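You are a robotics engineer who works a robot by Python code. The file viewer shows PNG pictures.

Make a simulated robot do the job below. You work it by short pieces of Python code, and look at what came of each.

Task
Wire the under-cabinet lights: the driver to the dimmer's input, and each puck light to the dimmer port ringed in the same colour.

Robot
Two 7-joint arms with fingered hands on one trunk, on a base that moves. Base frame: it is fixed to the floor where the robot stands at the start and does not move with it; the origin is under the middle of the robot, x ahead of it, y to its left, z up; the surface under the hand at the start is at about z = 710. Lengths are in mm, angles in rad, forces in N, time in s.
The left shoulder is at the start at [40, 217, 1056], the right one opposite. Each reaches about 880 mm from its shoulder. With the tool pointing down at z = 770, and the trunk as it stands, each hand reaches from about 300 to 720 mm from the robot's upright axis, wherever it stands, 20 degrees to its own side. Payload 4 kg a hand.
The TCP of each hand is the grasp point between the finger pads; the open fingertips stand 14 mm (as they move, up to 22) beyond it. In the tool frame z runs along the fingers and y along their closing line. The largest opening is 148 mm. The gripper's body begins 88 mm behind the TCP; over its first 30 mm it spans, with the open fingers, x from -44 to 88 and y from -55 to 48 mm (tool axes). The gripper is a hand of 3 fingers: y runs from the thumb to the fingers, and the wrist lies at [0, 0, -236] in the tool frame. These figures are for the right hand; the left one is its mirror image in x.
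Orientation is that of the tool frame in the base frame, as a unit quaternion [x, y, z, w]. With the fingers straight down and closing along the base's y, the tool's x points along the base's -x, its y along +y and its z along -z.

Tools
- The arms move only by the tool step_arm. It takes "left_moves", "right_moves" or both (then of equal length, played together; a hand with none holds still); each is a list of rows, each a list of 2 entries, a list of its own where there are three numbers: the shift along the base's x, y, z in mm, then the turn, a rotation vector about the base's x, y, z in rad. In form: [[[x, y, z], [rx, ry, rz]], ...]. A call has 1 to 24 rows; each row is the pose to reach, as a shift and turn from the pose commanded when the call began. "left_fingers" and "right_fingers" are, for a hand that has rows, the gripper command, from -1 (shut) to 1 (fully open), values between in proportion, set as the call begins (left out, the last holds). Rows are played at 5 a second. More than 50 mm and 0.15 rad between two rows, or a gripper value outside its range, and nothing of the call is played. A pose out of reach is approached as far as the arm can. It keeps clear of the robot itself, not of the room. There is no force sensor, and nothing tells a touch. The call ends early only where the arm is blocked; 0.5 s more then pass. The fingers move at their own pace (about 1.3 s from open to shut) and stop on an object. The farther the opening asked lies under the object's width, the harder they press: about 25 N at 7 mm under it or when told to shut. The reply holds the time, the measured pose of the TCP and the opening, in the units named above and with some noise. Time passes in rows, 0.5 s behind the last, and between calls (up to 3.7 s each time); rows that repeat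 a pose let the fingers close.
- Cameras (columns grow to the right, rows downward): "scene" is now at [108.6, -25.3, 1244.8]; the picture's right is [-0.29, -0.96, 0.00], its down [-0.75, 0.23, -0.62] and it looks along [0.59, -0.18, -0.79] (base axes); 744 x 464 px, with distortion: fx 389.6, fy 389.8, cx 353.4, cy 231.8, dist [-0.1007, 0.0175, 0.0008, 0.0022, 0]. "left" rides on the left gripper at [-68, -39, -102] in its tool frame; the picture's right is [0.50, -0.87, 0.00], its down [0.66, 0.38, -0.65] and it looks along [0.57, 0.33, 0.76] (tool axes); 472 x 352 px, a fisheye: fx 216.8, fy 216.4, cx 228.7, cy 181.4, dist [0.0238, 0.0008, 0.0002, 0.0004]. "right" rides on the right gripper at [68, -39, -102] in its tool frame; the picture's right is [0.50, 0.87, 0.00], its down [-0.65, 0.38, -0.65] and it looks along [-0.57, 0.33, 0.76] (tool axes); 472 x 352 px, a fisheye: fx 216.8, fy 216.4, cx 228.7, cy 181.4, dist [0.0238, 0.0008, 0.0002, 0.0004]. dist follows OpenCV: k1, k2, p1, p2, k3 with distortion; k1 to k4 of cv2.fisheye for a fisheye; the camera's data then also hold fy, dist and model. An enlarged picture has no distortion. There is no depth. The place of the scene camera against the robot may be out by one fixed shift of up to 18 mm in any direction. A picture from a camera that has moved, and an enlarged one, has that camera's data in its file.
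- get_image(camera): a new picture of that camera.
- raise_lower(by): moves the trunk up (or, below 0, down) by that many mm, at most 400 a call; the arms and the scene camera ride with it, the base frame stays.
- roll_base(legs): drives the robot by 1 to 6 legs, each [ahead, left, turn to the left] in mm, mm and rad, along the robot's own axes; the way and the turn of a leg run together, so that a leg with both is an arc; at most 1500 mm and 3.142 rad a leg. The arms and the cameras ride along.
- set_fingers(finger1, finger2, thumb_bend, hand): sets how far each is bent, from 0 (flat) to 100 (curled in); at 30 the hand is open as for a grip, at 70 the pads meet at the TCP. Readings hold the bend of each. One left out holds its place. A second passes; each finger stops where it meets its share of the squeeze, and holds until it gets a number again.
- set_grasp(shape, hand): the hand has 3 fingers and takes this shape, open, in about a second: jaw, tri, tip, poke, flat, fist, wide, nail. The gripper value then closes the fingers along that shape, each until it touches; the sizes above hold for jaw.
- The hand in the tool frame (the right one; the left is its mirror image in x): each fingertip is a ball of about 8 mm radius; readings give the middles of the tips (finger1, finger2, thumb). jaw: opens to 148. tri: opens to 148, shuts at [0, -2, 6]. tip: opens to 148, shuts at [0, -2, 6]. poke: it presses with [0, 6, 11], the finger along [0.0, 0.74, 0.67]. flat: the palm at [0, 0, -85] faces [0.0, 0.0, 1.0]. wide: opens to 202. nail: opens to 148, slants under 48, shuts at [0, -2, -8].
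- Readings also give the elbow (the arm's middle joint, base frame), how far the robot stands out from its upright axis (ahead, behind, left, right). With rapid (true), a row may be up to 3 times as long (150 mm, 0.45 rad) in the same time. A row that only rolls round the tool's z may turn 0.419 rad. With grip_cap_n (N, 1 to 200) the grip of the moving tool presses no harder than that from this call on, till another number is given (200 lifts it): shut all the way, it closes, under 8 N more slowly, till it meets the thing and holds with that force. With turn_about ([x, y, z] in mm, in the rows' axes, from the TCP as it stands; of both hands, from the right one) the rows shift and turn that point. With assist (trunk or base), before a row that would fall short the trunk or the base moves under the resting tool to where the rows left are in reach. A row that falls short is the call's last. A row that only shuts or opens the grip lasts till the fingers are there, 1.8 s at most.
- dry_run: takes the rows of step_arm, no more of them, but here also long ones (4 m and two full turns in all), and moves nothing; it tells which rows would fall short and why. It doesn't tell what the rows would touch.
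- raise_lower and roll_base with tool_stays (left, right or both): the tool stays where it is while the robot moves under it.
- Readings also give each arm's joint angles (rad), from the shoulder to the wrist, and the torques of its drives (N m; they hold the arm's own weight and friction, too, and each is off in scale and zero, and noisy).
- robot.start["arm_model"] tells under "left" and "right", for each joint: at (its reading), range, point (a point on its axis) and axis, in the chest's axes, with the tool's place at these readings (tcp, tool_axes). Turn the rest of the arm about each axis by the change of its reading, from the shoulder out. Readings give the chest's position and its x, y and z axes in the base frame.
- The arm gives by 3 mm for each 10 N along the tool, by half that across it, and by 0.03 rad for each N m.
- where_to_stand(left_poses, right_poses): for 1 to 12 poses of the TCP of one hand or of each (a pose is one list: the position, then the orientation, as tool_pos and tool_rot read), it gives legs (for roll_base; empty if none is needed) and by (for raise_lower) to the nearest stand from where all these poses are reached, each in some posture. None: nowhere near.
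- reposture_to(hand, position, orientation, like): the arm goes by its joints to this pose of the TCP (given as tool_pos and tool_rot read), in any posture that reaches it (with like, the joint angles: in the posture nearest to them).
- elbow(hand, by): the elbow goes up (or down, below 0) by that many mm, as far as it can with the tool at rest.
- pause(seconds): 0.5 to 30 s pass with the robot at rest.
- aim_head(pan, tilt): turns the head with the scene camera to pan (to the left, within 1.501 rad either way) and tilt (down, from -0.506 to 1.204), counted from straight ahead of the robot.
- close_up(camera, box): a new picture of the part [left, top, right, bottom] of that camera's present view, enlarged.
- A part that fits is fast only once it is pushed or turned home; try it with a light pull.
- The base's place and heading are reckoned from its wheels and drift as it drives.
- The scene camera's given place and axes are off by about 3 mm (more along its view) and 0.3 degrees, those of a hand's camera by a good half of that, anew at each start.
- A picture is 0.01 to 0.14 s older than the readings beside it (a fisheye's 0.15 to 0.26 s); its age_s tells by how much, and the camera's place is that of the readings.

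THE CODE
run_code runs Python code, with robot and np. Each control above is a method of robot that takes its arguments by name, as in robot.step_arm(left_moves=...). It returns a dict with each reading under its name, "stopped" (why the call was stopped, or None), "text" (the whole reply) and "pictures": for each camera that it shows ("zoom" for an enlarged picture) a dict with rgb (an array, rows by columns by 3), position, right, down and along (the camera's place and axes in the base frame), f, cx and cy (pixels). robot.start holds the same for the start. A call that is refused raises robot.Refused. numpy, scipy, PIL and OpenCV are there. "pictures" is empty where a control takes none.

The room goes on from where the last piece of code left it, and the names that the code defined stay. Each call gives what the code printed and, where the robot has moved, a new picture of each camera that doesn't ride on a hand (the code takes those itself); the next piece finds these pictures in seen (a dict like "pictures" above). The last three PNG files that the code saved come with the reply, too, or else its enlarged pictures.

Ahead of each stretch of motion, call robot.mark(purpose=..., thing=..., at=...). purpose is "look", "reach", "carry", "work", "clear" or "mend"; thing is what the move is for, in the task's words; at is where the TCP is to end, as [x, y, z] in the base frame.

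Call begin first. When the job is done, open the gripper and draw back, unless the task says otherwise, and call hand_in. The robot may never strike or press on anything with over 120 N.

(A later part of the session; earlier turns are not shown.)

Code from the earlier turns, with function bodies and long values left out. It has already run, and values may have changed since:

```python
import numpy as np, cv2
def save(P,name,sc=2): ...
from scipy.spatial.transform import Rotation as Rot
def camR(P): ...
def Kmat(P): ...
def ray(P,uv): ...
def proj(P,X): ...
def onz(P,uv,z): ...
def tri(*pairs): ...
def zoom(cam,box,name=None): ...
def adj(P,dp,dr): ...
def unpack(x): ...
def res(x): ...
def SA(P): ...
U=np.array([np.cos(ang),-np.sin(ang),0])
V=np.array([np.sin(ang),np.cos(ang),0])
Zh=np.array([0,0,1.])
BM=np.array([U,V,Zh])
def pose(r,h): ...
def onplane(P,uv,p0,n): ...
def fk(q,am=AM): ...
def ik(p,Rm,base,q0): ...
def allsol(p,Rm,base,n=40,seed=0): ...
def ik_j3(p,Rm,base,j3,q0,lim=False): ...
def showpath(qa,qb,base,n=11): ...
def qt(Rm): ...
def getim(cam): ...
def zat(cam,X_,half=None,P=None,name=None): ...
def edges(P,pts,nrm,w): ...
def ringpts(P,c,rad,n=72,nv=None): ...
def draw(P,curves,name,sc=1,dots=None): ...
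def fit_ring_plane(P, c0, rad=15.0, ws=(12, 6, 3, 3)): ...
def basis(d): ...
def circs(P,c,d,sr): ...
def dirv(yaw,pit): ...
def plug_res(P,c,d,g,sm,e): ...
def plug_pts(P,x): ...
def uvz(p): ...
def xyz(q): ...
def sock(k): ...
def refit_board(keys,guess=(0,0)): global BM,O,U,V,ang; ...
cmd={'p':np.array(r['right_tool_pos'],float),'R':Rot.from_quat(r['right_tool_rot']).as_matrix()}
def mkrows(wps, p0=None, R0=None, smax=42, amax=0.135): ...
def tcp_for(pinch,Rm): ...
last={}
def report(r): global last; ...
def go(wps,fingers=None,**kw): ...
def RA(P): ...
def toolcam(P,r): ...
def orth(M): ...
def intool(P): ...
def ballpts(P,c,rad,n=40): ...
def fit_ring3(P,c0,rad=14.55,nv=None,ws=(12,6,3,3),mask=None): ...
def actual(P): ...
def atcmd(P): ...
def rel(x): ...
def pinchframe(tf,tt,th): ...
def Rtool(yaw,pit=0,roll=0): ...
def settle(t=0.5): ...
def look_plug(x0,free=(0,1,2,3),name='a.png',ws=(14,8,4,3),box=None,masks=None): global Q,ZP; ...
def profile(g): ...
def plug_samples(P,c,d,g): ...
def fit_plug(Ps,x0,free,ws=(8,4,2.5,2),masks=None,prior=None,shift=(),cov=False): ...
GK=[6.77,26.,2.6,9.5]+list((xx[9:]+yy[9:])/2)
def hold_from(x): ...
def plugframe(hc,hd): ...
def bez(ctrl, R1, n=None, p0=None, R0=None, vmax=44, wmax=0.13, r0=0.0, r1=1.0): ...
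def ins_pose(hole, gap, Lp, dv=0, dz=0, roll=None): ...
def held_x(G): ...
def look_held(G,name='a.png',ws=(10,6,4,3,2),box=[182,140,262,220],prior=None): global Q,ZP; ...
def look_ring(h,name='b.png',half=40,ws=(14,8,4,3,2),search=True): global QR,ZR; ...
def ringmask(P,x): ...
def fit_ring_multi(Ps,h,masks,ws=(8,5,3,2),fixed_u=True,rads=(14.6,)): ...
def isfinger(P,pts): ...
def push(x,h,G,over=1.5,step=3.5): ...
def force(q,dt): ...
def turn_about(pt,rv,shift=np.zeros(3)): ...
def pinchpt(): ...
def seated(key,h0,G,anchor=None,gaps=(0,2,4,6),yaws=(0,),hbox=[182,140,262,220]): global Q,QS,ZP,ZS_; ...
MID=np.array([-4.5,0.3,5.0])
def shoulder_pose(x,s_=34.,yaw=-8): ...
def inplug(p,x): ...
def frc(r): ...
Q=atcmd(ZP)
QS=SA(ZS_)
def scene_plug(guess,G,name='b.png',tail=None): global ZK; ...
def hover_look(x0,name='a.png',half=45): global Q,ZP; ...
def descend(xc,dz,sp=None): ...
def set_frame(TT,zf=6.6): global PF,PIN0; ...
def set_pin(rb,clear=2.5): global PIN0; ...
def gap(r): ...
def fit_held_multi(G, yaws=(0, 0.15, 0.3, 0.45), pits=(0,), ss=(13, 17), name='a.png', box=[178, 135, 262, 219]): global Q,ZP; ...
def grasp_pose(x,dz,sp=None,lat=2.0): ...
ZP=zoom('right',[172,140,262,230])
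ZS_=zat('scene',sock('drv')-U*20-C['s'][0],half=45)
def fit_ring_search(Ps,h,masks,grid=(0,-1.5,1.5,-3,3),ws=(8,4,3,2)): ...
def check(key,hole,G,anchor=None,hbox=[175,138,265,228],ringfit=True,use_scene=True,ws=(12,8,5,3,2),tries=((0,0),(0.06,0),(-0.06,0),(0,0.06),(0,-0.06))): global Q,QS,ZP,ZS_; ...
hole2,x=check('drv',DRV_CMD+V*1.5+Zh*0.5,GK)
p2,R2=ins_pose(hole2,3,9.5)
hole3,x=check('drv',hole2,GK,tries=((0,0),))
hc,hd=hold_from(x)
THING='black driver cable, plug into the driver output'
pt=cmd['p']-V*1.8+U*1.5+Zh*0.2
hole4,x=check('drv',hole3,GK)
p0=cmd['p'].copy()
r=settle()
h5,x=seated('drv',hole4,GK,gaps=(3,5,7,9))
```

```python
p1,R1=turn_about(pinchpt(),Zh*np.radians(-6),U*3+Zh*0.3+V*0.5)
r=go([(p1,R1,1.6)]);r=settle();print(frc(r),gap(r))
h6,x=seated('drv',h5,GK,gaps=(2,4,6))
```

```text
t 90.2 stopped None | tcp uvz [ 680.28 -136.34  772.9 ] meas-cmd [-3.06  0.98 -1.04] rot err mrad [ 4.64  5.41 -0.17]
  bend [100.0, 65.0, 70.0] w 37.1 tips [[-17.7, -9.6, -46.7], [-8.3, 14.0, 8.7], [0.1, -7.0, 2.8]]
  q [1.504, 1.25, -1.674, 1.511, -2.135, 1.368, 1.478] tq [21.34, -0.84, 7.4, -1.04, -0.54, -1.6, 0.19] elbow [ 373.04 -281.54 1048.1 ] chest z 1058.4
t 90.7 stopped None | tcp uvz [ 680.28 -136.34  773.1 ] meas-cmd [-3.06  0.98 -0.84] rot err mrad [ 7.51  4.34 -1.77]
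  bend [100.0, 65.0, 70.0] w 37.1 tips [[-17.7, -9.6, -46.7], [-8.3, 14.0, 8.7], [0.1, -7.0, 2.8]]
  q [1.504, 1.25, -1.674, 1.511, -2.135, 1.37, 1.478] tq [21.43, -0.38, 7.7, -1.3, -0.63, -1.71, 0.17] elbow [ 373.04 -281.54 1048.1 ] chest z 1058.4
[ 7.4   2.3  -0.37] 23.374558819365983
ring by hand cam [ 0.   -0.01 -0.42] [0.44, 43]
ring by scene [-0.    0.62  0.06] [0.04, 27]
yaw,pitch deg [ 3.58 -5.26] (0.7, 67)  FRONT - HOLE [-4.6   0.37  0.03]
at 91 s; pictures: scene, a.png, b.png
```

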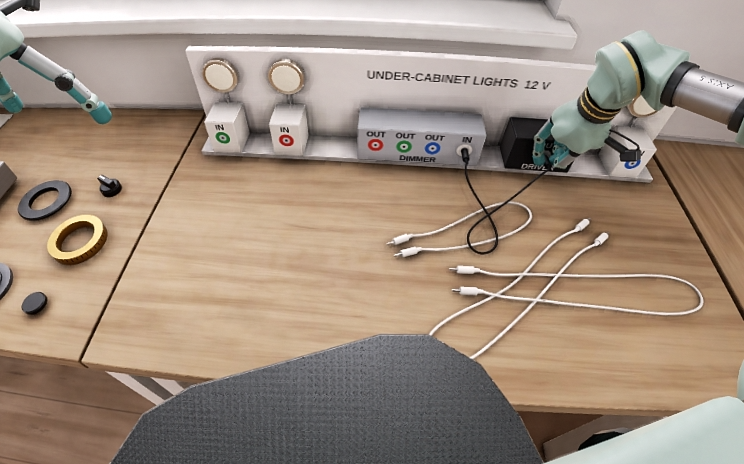

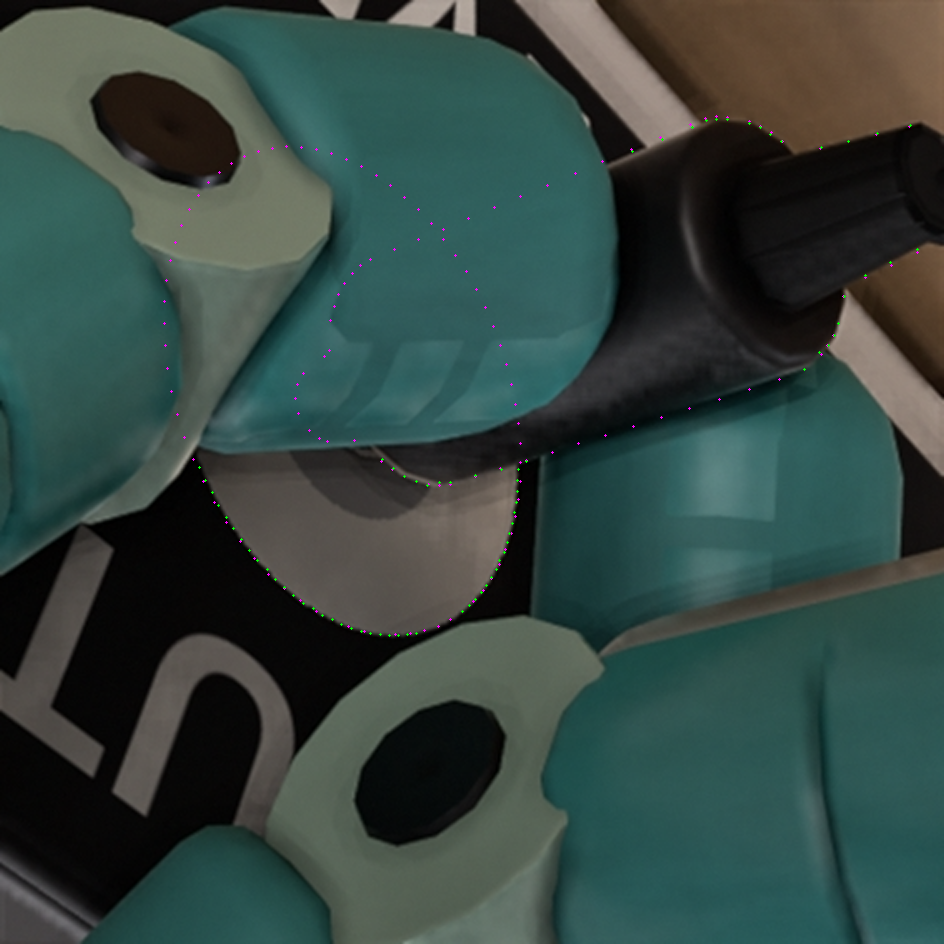

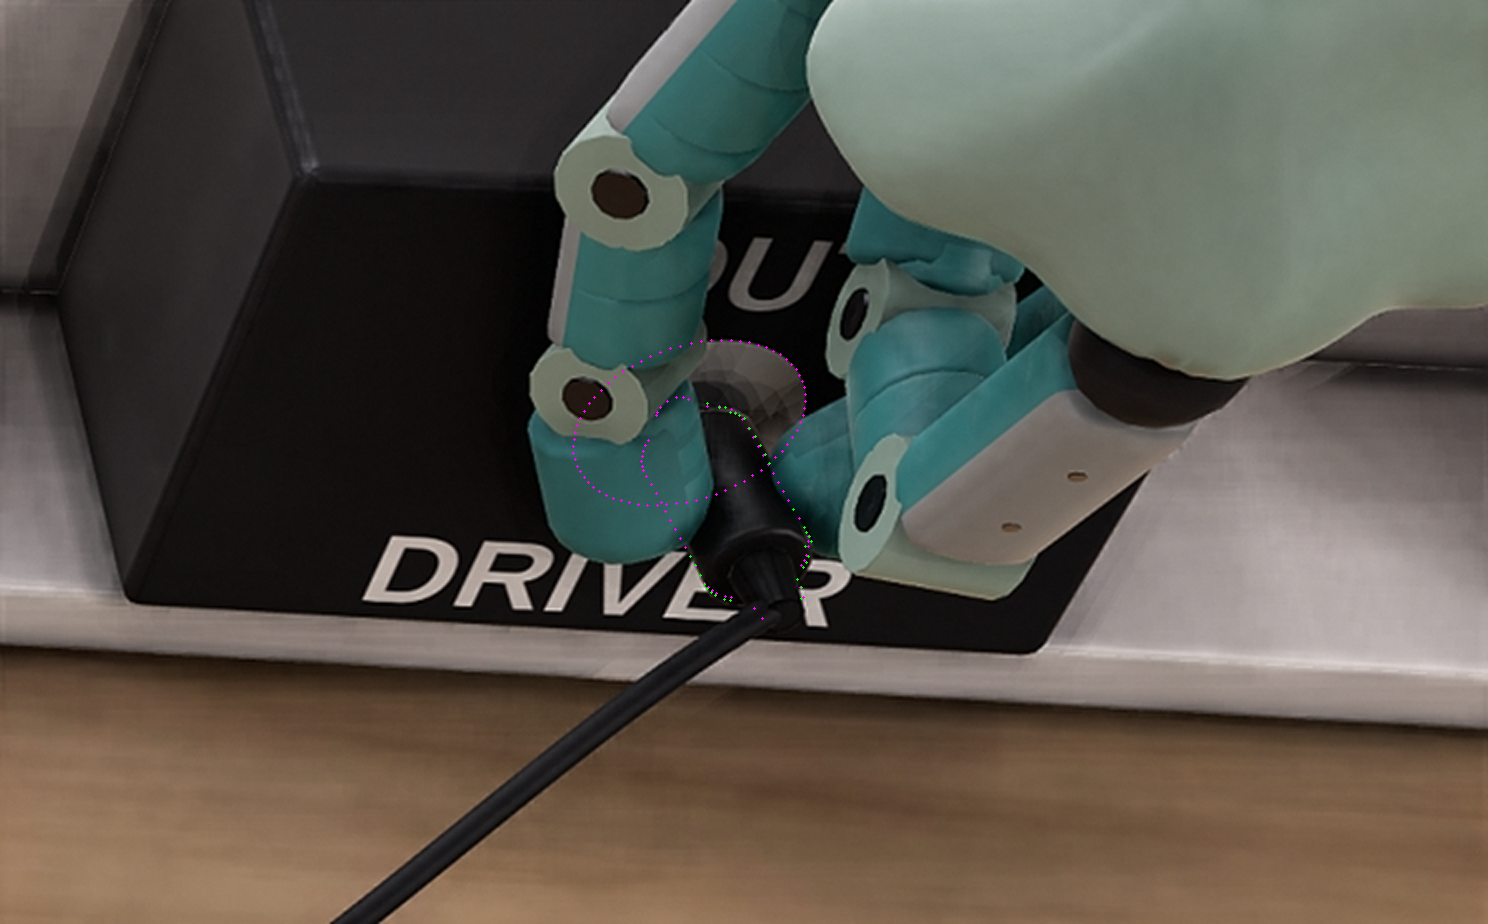

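```python
r=go([(cmd['p']-U*6-Zh*1.5-V*0.5,cmd['R'],3)]);print(frc(r))
r=robot.set_fingers(finger2=62,thumb_bend=58,hand='right');report(r);print(frc(r))
r=settle();print(frc(r))
h7,x=seated('drv',h6,GK,gaps=(3,5,7))
for nm,t in [('f2',last['right_fingertips'][1]),('th',last['right_fingertips'][2])]: print(' ',nm,inplug(t,x))
```

```text
t 91.7 stopped None | tcp uvz [ 678.   -135.75  771.9 ] meas-cmd [ 0.66  2.07 -0.54] rot err mrad [5.87 1.44 2.01]
  bend [100.0, 65.0, 70.0] w 37.3 tips [[-17.7, -9.6, -46.7], [-9.5, 12.3, 10.0], [0.3, -7.9, 3.7]]
  q [1.501, 1.262, -1.672, 1.538, -2.145, 1.363, 1.494] tq [17.03, 1.57, 6.25, -0.13, 0.04, 0.39, 0.23] elbow [ 370.7  -285.92 1046.8 ] chest z 1058.8
[-2.89 -0.95  1.11]
t 93.1 stopped None | tcp uvz [ 676.72 -136.05  771.4 ] meas-cmd [-0.62  1.78 -1.04] rot err mrad [6.16 1.46 0.03]
  bend [100.0, 62.0, 58.0] w 35.1 tips [[-17.7, -9.6, -46.7], [-18.8, 12.0, 5.5], [0.2, -23.7, -1.1]]
  q [1.501, 1.262, -1.672, 1.539, -2.145, 1.365, 1.496] tq [18.67, 0.58, 6.22, 0.09, -0.1, -0.22, 0.17] elbow [ 368.4  -287.16 1047.  ] chest z 1059.7
[ 0.23  0.49 -0.16]
t 93.6 stopped None | tcp uvz [ 676.29 -135.79  771.4 ] meas-cmd [-1.05  2.03 -1.04] rot err mrad [7.99 2.21 0.31]
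  bend [100.0, 62.0, 58.0] w 34.7 tips [[-17.7, -9.6, -46.7], [-19.6, 11.4, 5.4], [0.3, -22.8, -1.1]]
  q [1.501, 1.262, -1.672, 1.541, -2.145, 1.365, 1.496] tq [18.5, 1.23, 6.92, -0.29, -0.21, -0.57, 0.23] elbow [ 368.4  -287.16 1047.  ] chest z 1059.7
[1.63 0.71 0.33]
ring by hand cam [-0.    0.82 -1.94] [0.23, 43]
ring by scene [ 0.    0.4  -0.09] [0.04, 46]
yaw,pitch deg [ 5.66 -1.96] (0.53, 108)  FRONT - HOLE [-5.43 -0.01 -0.64]
  f2 [-2.74 14.66  5.66]
  th [-13.43 -23.82   9.26]
at 94 s; pictures: scene, a.png, b.png
```

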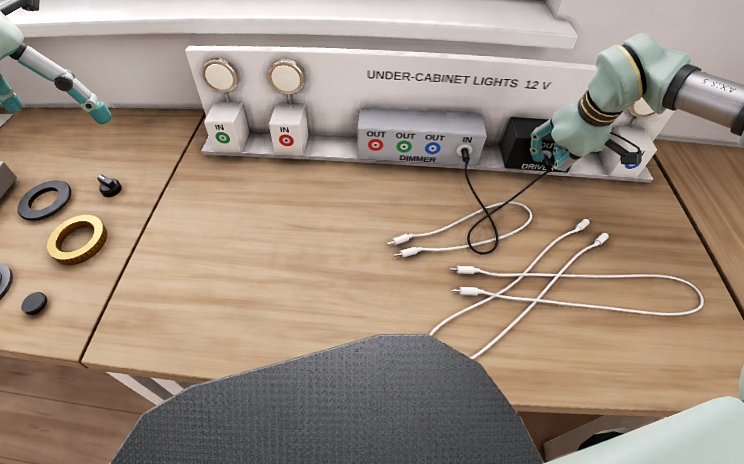

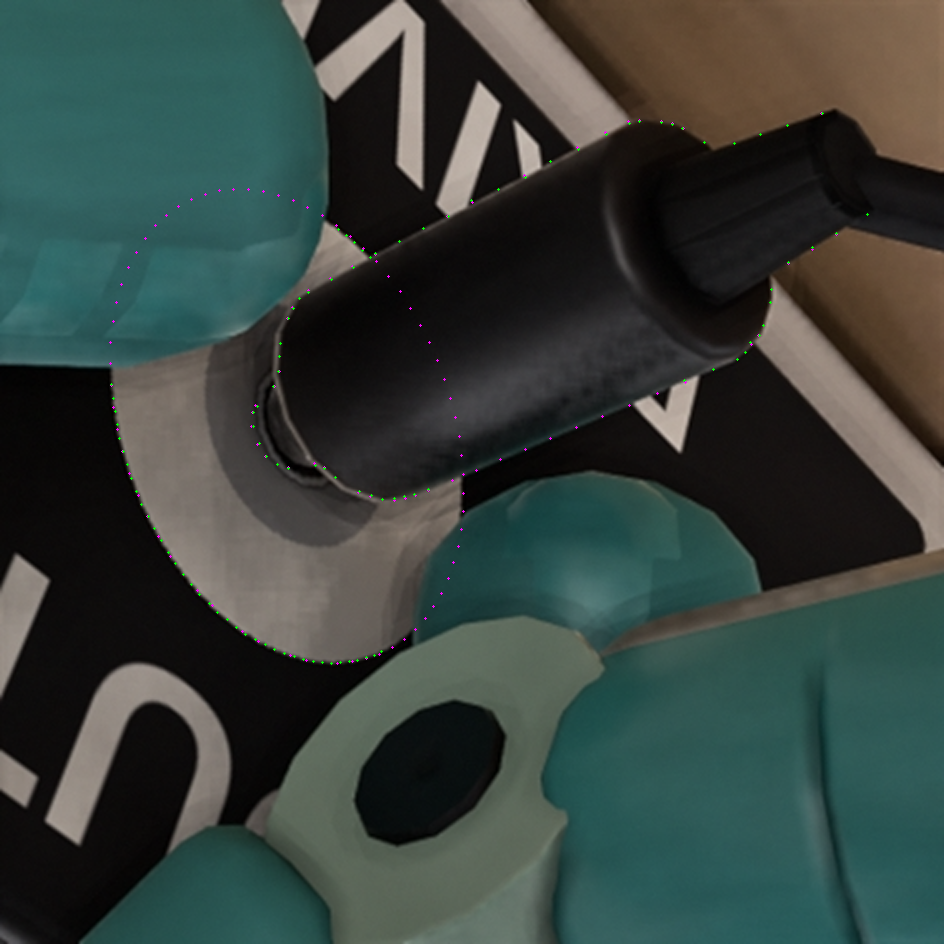

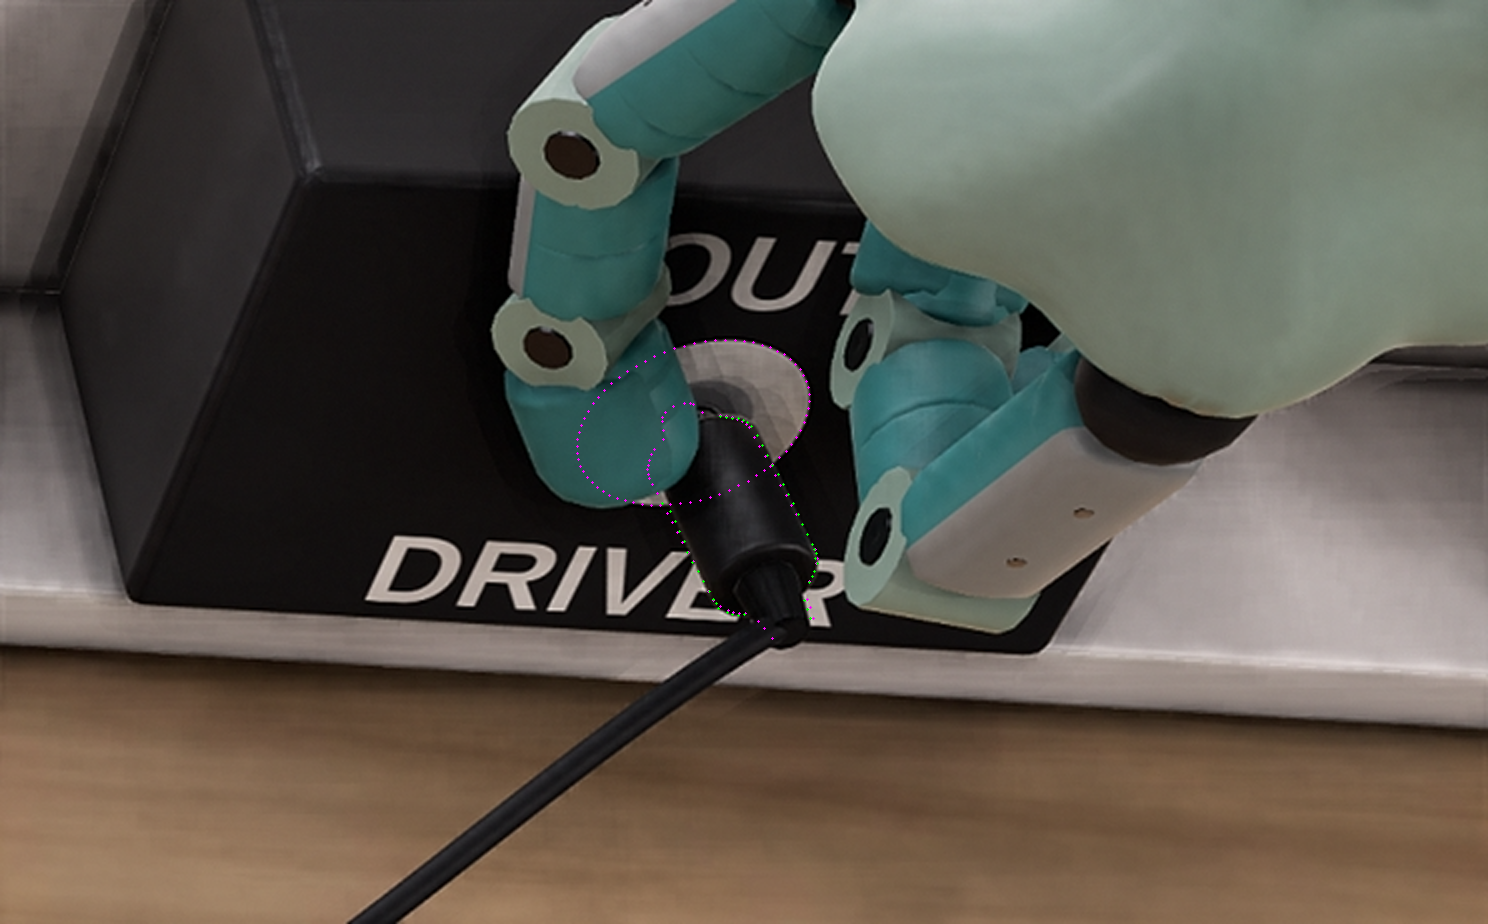

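```python
xs=x.copy()
ps,Rs=shoulder_pose(xs,s_=33.5,yaw=-6)
print((ps-cmd['p'])@BM.T,np.degrees(Rot.from_matrix(Rs@cmd['R'].T).as_rotvec()@BM.T))
for nm,t in [('f2',last['right_fingertips'][1]),('th',last['right_fingertips'][2])]:
    for lam in (0.25,.5,.75,1):
        p=cmd['p']+(ps-cmd['p'])*lam;Rm=Rot.from_rotvec(Rot.from_matrix(Rs@cmd['R'].T).as_rotvec()*lam).as_matrix()@cmd['R']
        d=dirv(*xs[3:5]);l=np.cross(Zh,d);l/=np.linalg.norm(l)
        print(nm,lam,(p+Rm@np.array(t)-xyz(xs[:3]))@np.array([d,l,np.cross(d,l)]).T)
```

```text
[-20.13  -2.58  -2.87] [ 9.17 -6.09  5.17]
f2 0.25 [-8.19 14.89  5.87]
f2 0.5 [-13.68  15.07   6.08]
f2 0.75 [-19.21  15.2    6.28]
f2 1 [-24.79  15.28   6.49]
th 0.25 [-18.04 -23.94   7.75]
th 0.5 [-22.64 -24.02   6.26]
th 0.75 [-27.21 -24.06   4.78]
th 1 [-31.78 -24.08   3.32]
at 94 s; pictures: none, as the robot has not moved
```

```python
robot.mark(purpose='reach',thing='black driver cable, rear shoulder of the plug in the driver output',at=[float(v) for v in ps])
Rh=Rot.from_rotvec(Rot.from_matrix(Rs@cmd['R'].T).as_rotvec()*0.5).as_matrix()@cmd['R']
r=go([((cmd['p']+ps)/2+V*2,Rh,8),(ps,Rs,8)]);r=settle();print(frc(r))
h8,x=seated('drv',h7,GK,gaps=(4,6),hbox=[165,125,262,222])
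for nm,t in [('f2',last['right_fingertips'][1]),('th',last['right_fingertips'][2])]: print(' ',nm,inplug(t,x))
print('MID',inplug(MID,x))
```

```text
t 95.0 stopped None | tcp uvz [ 654.77 -138.8   767.3 ] meas-cmd [-2.44  1.6  -2.26] rot err mrad [ 5.93  3.56 -0.1 ]
  bend [100.0, 62.0, 58.0] w 34.7 tips [[-17.7, -9.6, -46.7], [-19.6, 11.4, 5.4], [0.3, -22.8, -1.1]]
  q [1.4, 1.412, -1.614, 1.655, -1.979, 1.077, 1.473] tq [13.84, 2.56, 6.9, -0.24, 0.03, -0.4, 0.18] elbow [ 323.52 -320.64 1044.9 ] chest z 1059.7
t 95.5 stopped None | tcp uvz [ 654.51 -139.23  767.3 ] meas-cmd [-2.7   1.17 -2.26] rot err mrad [ 5.93  3.56 -0.1 ]
  bend [100.0, 62.0, 58.0] w 34.7 tips [[-17.7, -9.6, -46.7], [-19.6, 11.4, 5.4], [0.3, -22.8, -1.1]]
  q [1.4, 1.412, -1.614, 1.655, -1.976, 1.077, 1.471] tq [15.14, 2.19, 7.01, -0.03, -0.03, -0.3, 0.19] elbow [ 325.33 -321.1  1041.7 ] chest z 1059.7
[0.11 0.37 0.16]
ring by hand cam [-0.   -0.17 -1.21] [0.06, 55]
ring by scene [ 0.    0.57 -0.09] [0.05, 29]
yaw,pitch deg [ 4.34 -0.32] (0.31, 84)  FRONT - HOLE [-6.14 -0.64 -0.08]
  f2 [-24.17  15.46   7.85]
  th [-30.35 -24.05   4.89]
MID [-32.71  -0.02   1.62]
at 95 s; pictures: scene, a.png, b.png
```

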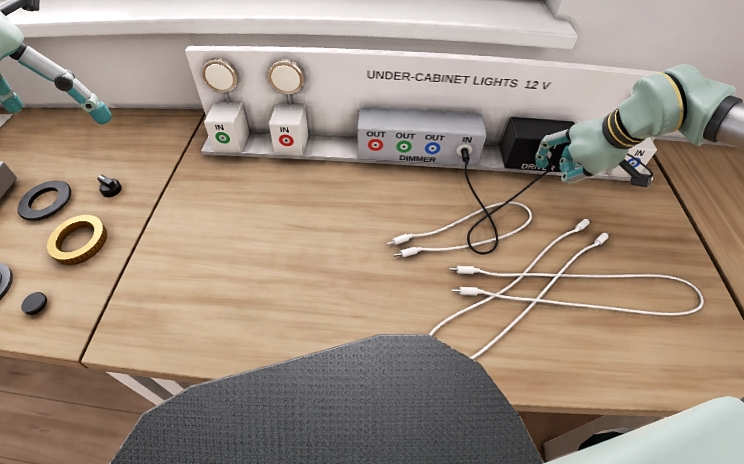

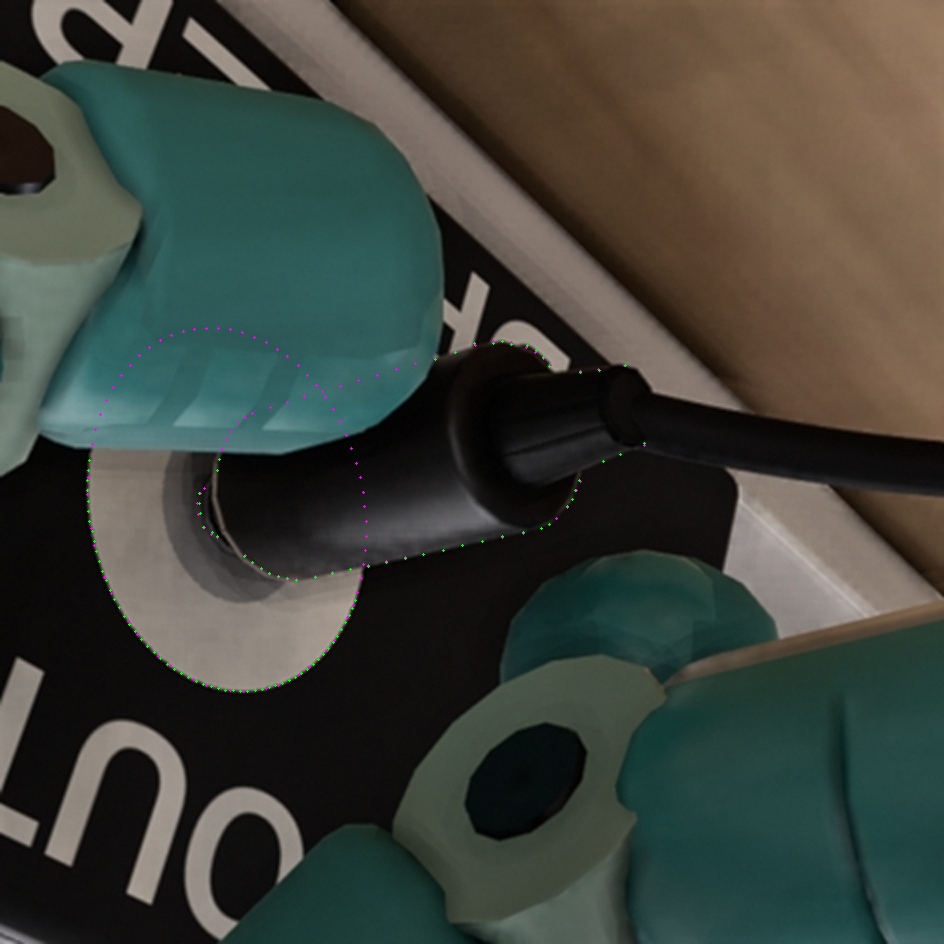

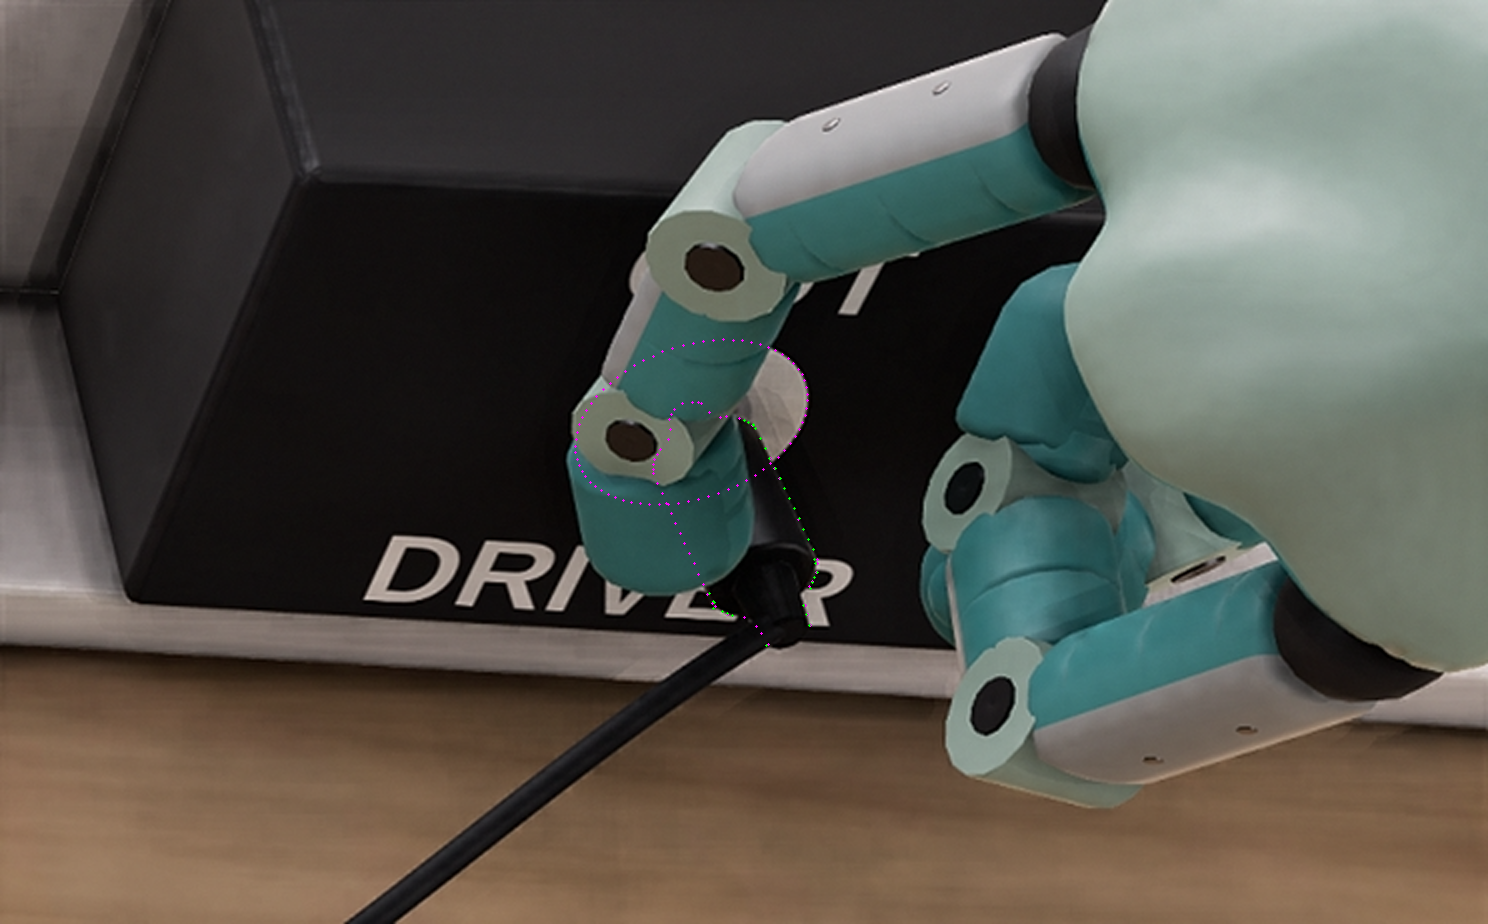

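```python
r=go([(cmd['p']+V*1.8-U*1.0-Zh*0.8,cmd['R'],3)])
r=robot.set_fingers(finger2=70,thumb_bend=70,hand='right');report(r)
r=settle();print(frc(r),gap(r))
h9,x=seated('drv',h8,GK,gaps=(4,6),hbox=[165,125,262,222])
for nm,t in [('f2',last['right_fingertips'][1]),('th',last['right_fingertips'][2])]: print(' ',nm,inplug(t,x))
```

```text
t 96.1 stopped None | tcp uvz [ 655.16 -137.89  767.  ] meas-cmd [-1.05  0.71 -1.76] rot err mrad [ 5.93  3.56 -0.1 ]
  bend [100.0, 62.0, 58.0] w 34.7 tips [[-17.7, -9.6, -46.7], [-19.6, 11.4, 5.4], [0.3, -22.8, -1.1]]
  q [1.398, 1.414, -1.614, 1.662, -1.981, 1.075, 1.48] tq [14.08, 1.8, 6.72, 0.17, -0.1, -0.47, 0.26] elbow [ 325.33 -321.1  1041.7 ] chest z 1059.7
t 97.5 stopped None | tcp uvz [ 655.34 -137.28  767.1 ] meas-cmd [-0.87  1.32 -1.66] rot err mrad [ 5.93  3.56 -0.1 ]
  bend [100.0, 68.0, 72.0] w 34.2 tips [[-17.7, -9.6, -46.7], [-8.6, 6.3, 6.4], [0.1, -2.7, 0.2]]
  q [1.398, 1.412, -1.614, 1.662, -1.981, 1.075, 1.48] tq [14.27, 2.08, 6.8, 0.06, -0.11, -0.26, 0.21] elbow [ 325.33 -321.1  1041.7 ] chest z 1059.7
t 98.1 stopped None | tcp uvz [ 655.2  -137.44  767.1 ] meas-cmd [-1.01  1.15 -1.66] rot err mrad [ 5.93  3.56 -0.1 ]
  bend [100.0, 67.0, 73.0] w 34.5 tips [[-17.7, -9.6, -46.7], [-10.2, 5.4, 7.1], [0.1, -2.7, 0.2]]
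  q [1.398, 1.412, -1.614, 1.662, -1.981, 1.075, 1.48] tq [15.05, 2.35, 6.29, -0.37, -0.05, -0.33, 0.19] elbow [ 325.33 -321.1  1041.7 ] chest z 1059.7
[ 0.91  0.44 -1.45] 14.80911881240744
ring by hand cam [-0.    0.04 -0.15] [0.07, 18]
ring by scene [-0.    0.63  0.03] [0.04, 45]
yaw,pitch deg [ 5.68 14.49] (0.29, 13)  FRONT - HOLE [-191.31   99.17  155.53]
  f2 [ 101.57 -108.12 -185.2 ]
  th [  93.75 -120.1  -181.35]
at 98 s; pictures: scene, a.png, b.png
```

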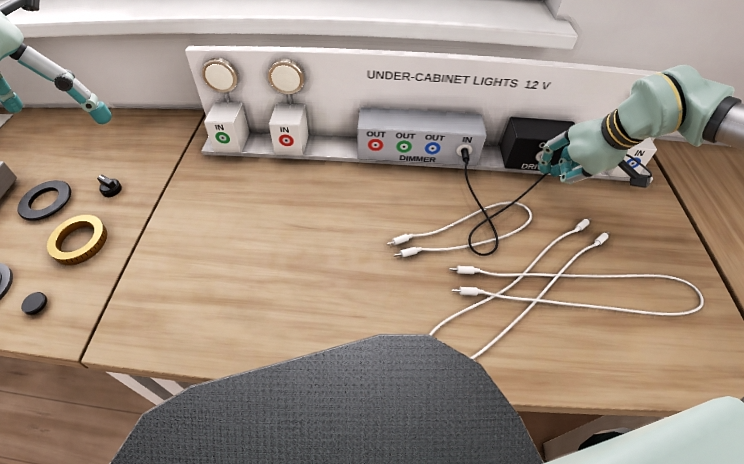

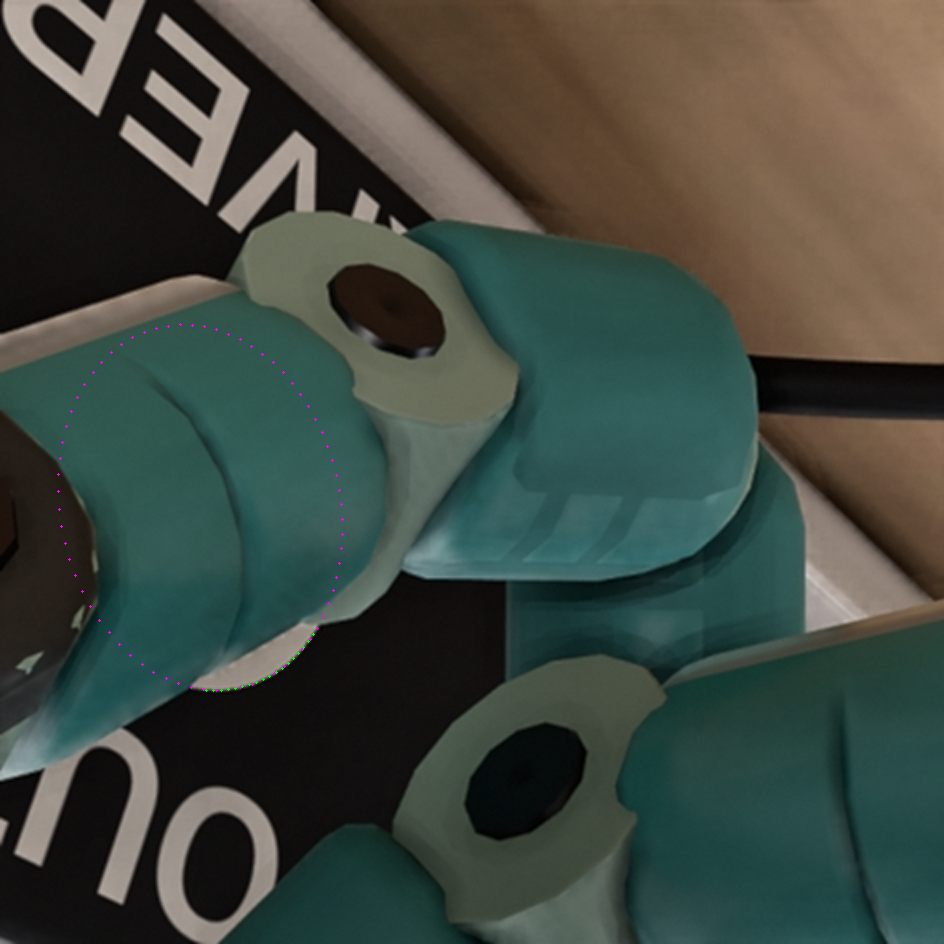

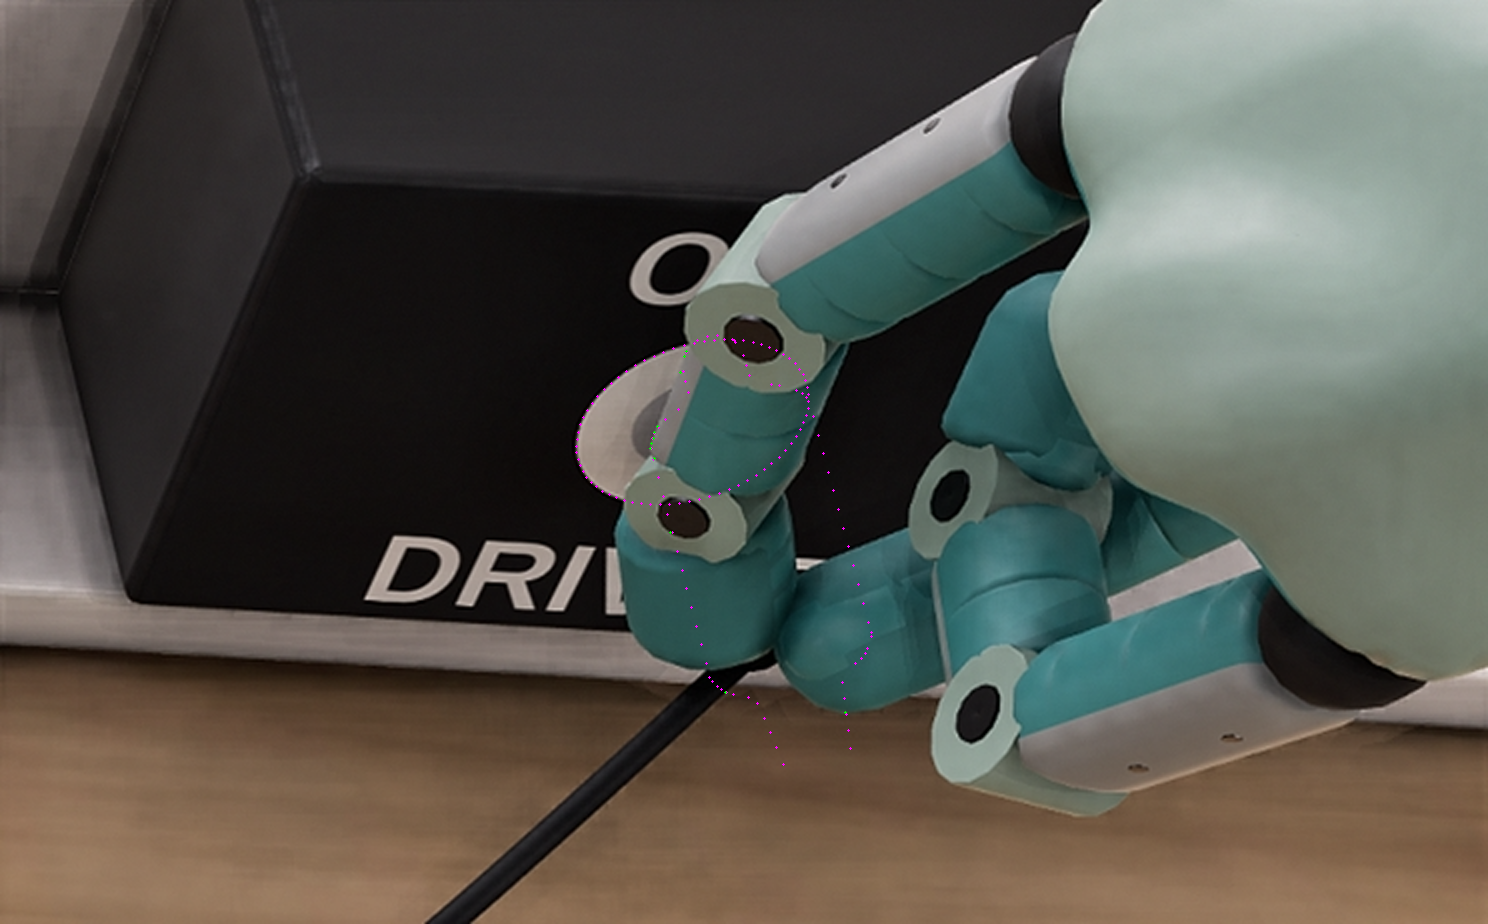

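```python
robot.mark(purpose='mend',thing='black driver cable, rear shoulder of the plug in the driver output',at=[float(v) for v in cmd['p']])
r=robot.set_fingers(finger2=61,thumb_bend=59,hand='right');report(r)
r=settle();print(frc(r),gap(r))
h9,x=seated('drv',h8,GK,gaps=(4,6),hbox=[165,125,262,222])
for nm,t in [('f2',last['right_fingertips'][1]),('th',last['right_fingertips'][2])]: print(' ',nm,inplug(t,x))
print('MID',inplug(MID,x))
```

```text
t 99.0 stopped None | tcp uvz [ 655.23 -137.54  767.1 ] meas-cmd [-0.98  1.06 -1.66] rot err mrad [ 5.93  3.56 -0.1 ]
  bend [100.0, 61.0, 61.0] w 35.5 tips [[-17.7, -9.6, -46.7], [-20.7, 12.3, 5.9], [-0.2, -20.2, -0.3]]
  q [1.398, 1.412, -1.614, 1.662, -1.983, 1.075, 1.48] tq [14.88, 1.66, 6.79, -0.13, -0.04, -0.24, 0.16] elbow [ 325.33 -321.1  1041.7 ] chest z 1059.7
t 99.5 stopped None | tcp uvz [ 655.29 -137.41  767.1 ] meas-cmd [-0.92  1.19 -1.66] rot err mrad [ 5.93  3.56 -0.1 ]
  bend [100.0, 61.0, 60.0] w 34.0 tips [[-17.7, -9.6, -46.7], [-20.7, 12.3, 5.9], [0.0, -20.7, -0.9]]
  q [1.398, 1.412, -1.614, 1.662, -1.983, 1.075, 1.48] tq [14.82, 2.13, 7.08, 0.02, 0.01, -0.3, 0.17] elbow [ 325.33 -321.1  1041.7 ] chest z 1059.7
[0.04 0.55 0.13] 39.54402609750302
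ring by hand cam [-0.    0.16 -0.16] [0.07, 51]
ring by scene [-0.    0.63 -0.01] [0.05, 32]
yaw,pitch deg [-1.35  0.94] (0.35, 58)  FRONT - HOLE [-7.58 -0.28 -0.69]
  f2 [-24.36  15.65   8.37]
  th [-27.97 -23.62   5.45]
MID [-32.1   -1.96   2.29]
at 100 s; pictures: scene, a.png, b.png
```

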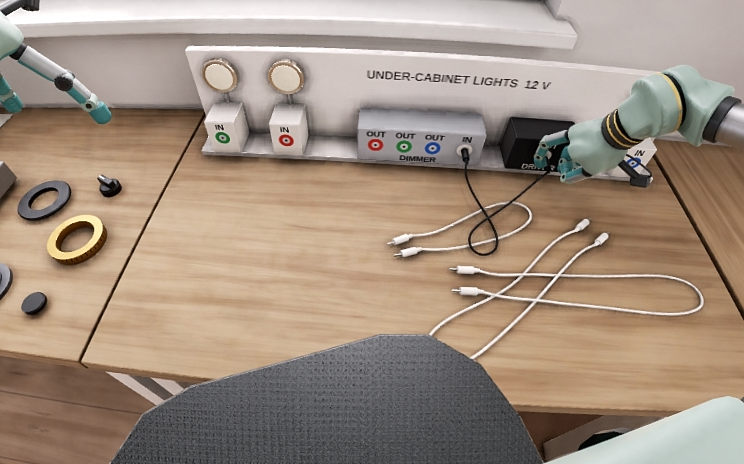

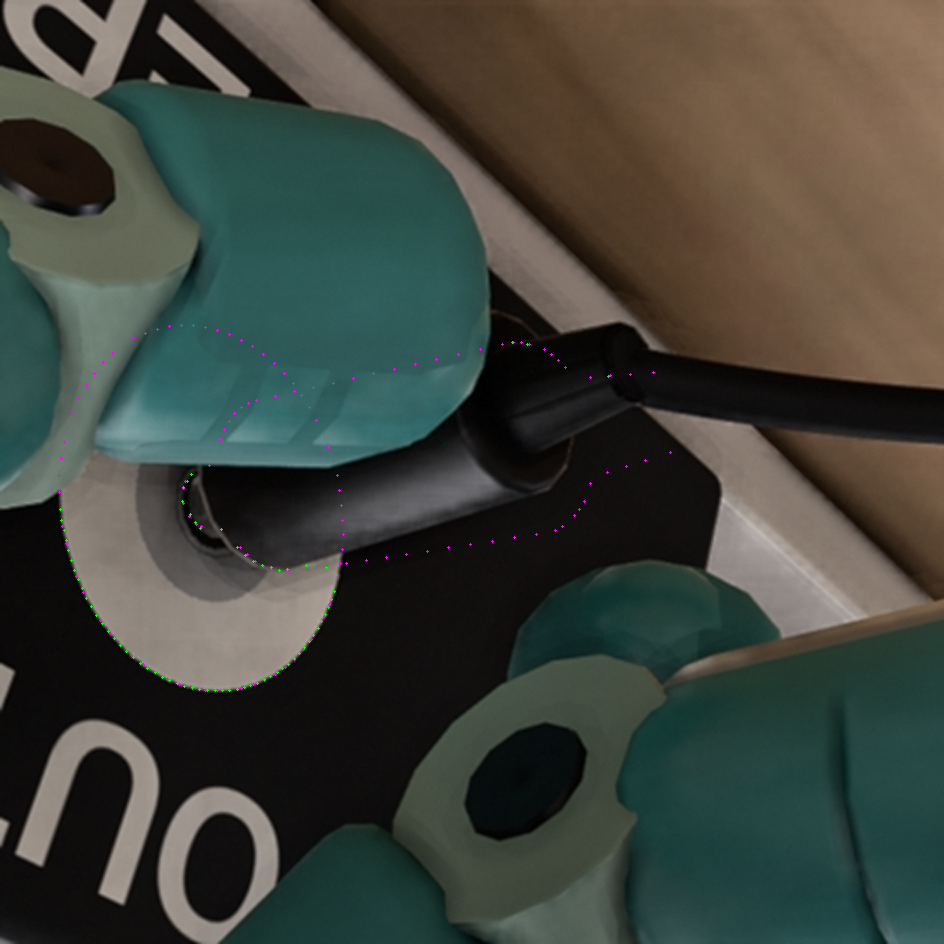

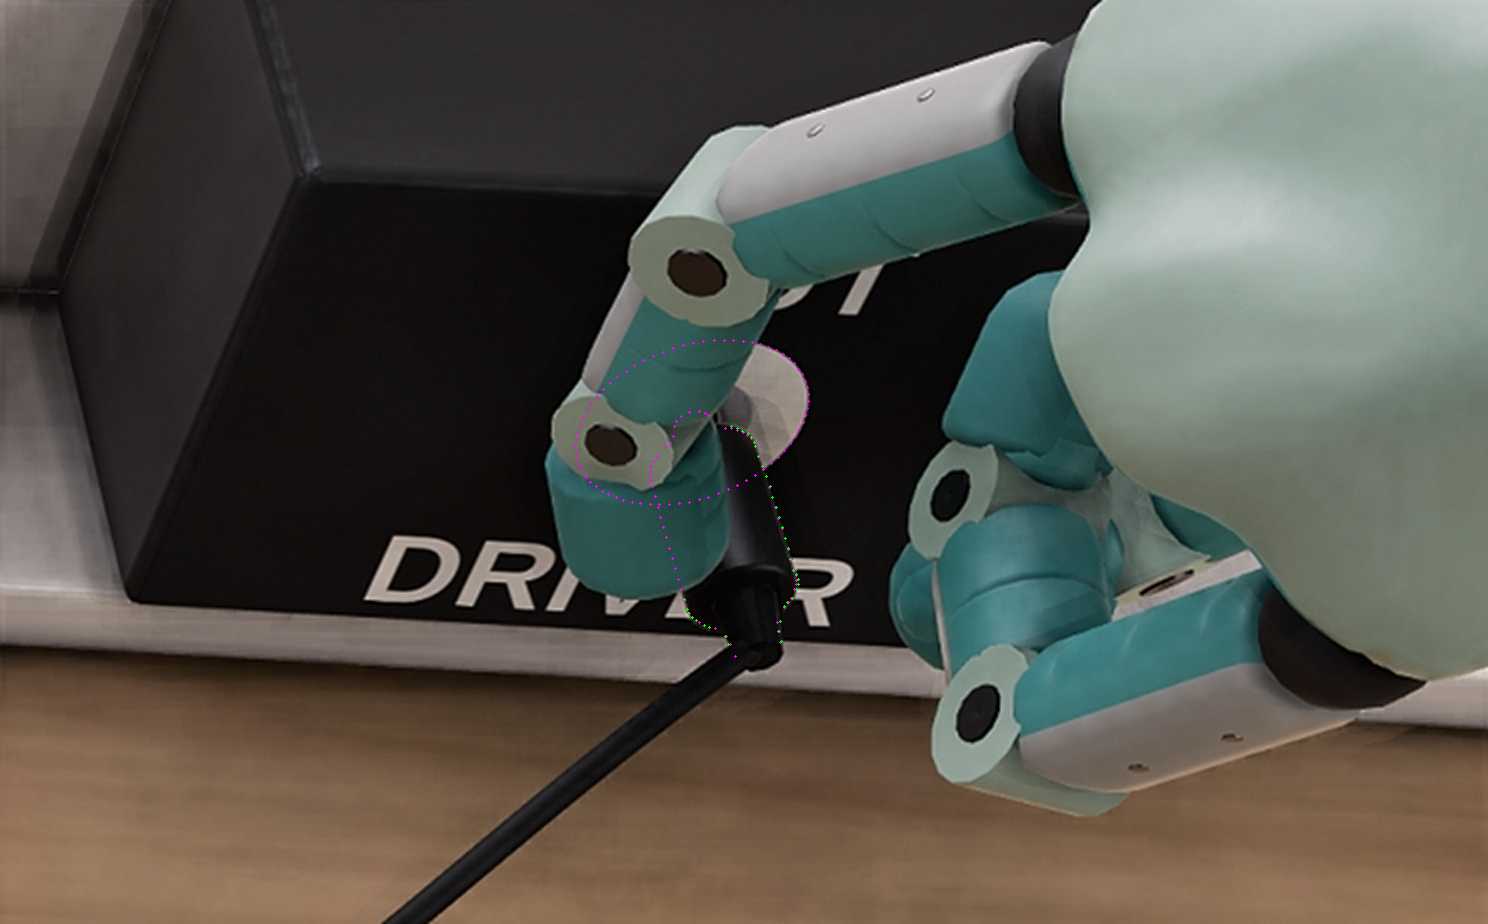

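```python
res_=[]
for pit in (4,8,12):
  for g0 in (5,6.5):
    d=dirv(np.radians(-1),np.radians(pit));x0=np.r_[uvz(h9-d*g0),np.radians(-1),np.radians(pit),GK]
    try: xx,e,n=fit_plug([Q,QS],x0,[0,1,2,3,4],ws=(9,5,3,2))
    except Exception as ex: continue
    res_.append((n/(e+0.6),xx,e,n,fit_plug.edges));print(round(res_[-1][0]),(xyz(xx[:3])-h9)@BM.T,np.degrees(xx[3:5]),e,n)
res_.sort(key=lambda a:-a[0]);_,x,e,n,ed=res_[0]
draw(ZP,[plug_pts(Q,x),ringpts(Q,h9,14.6)[0]],'a.png',2,dots=ed[:1]);draw(ZS_,[plug_pts(QS,x)],'b.png',2,dots=ed[1:])
for nm,t in [('f2',last['right_fingertips'][1]),('th',last['right_fingertips'][2]),('MID',MID),('f2closed',[-10.2,5.4,7.1]),('thclosed',[0.1,-2.7,0.2]),('f2hold',[-11.8,12.3,9.7]),('thhold',[0.4,-7.6,3.3])]: print(' ',nm,inplug(t,x))
```

```text
92 [-6.2  -0.27 -0.96] [2.19 5.41] 0.36 88
92 [-6.19 -0.27 -0.96] [2.18 5.42] 0.36 88
89 [-6.18 -0.28 -0.95] [2.05 5.54] 0.41 90
96 [-6.2  -0.31 -0.92] [2.03 5.62] 0.34 90
97 [-6.21 -0.31 -0.92] [2.05 5.58] 0.33 90
60 [-7.13 -0.64 -0.63] [-1.05  8.78] 0.66 75
  f2 [-23.98  17.15  10.59]
  th [-30.12 -21.84   8.19]
  MID [-33.21   0.02   5.25]
  f2closed [-29.8    7.18   5.5 ]
  thclosed [-37.34  -5.32   8.02]
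  f2hold [-30.52  14.53   3.96]
  thhold [-34.66  -9.31   4.76]
at 100 s; pictures: a.png, b.png
```

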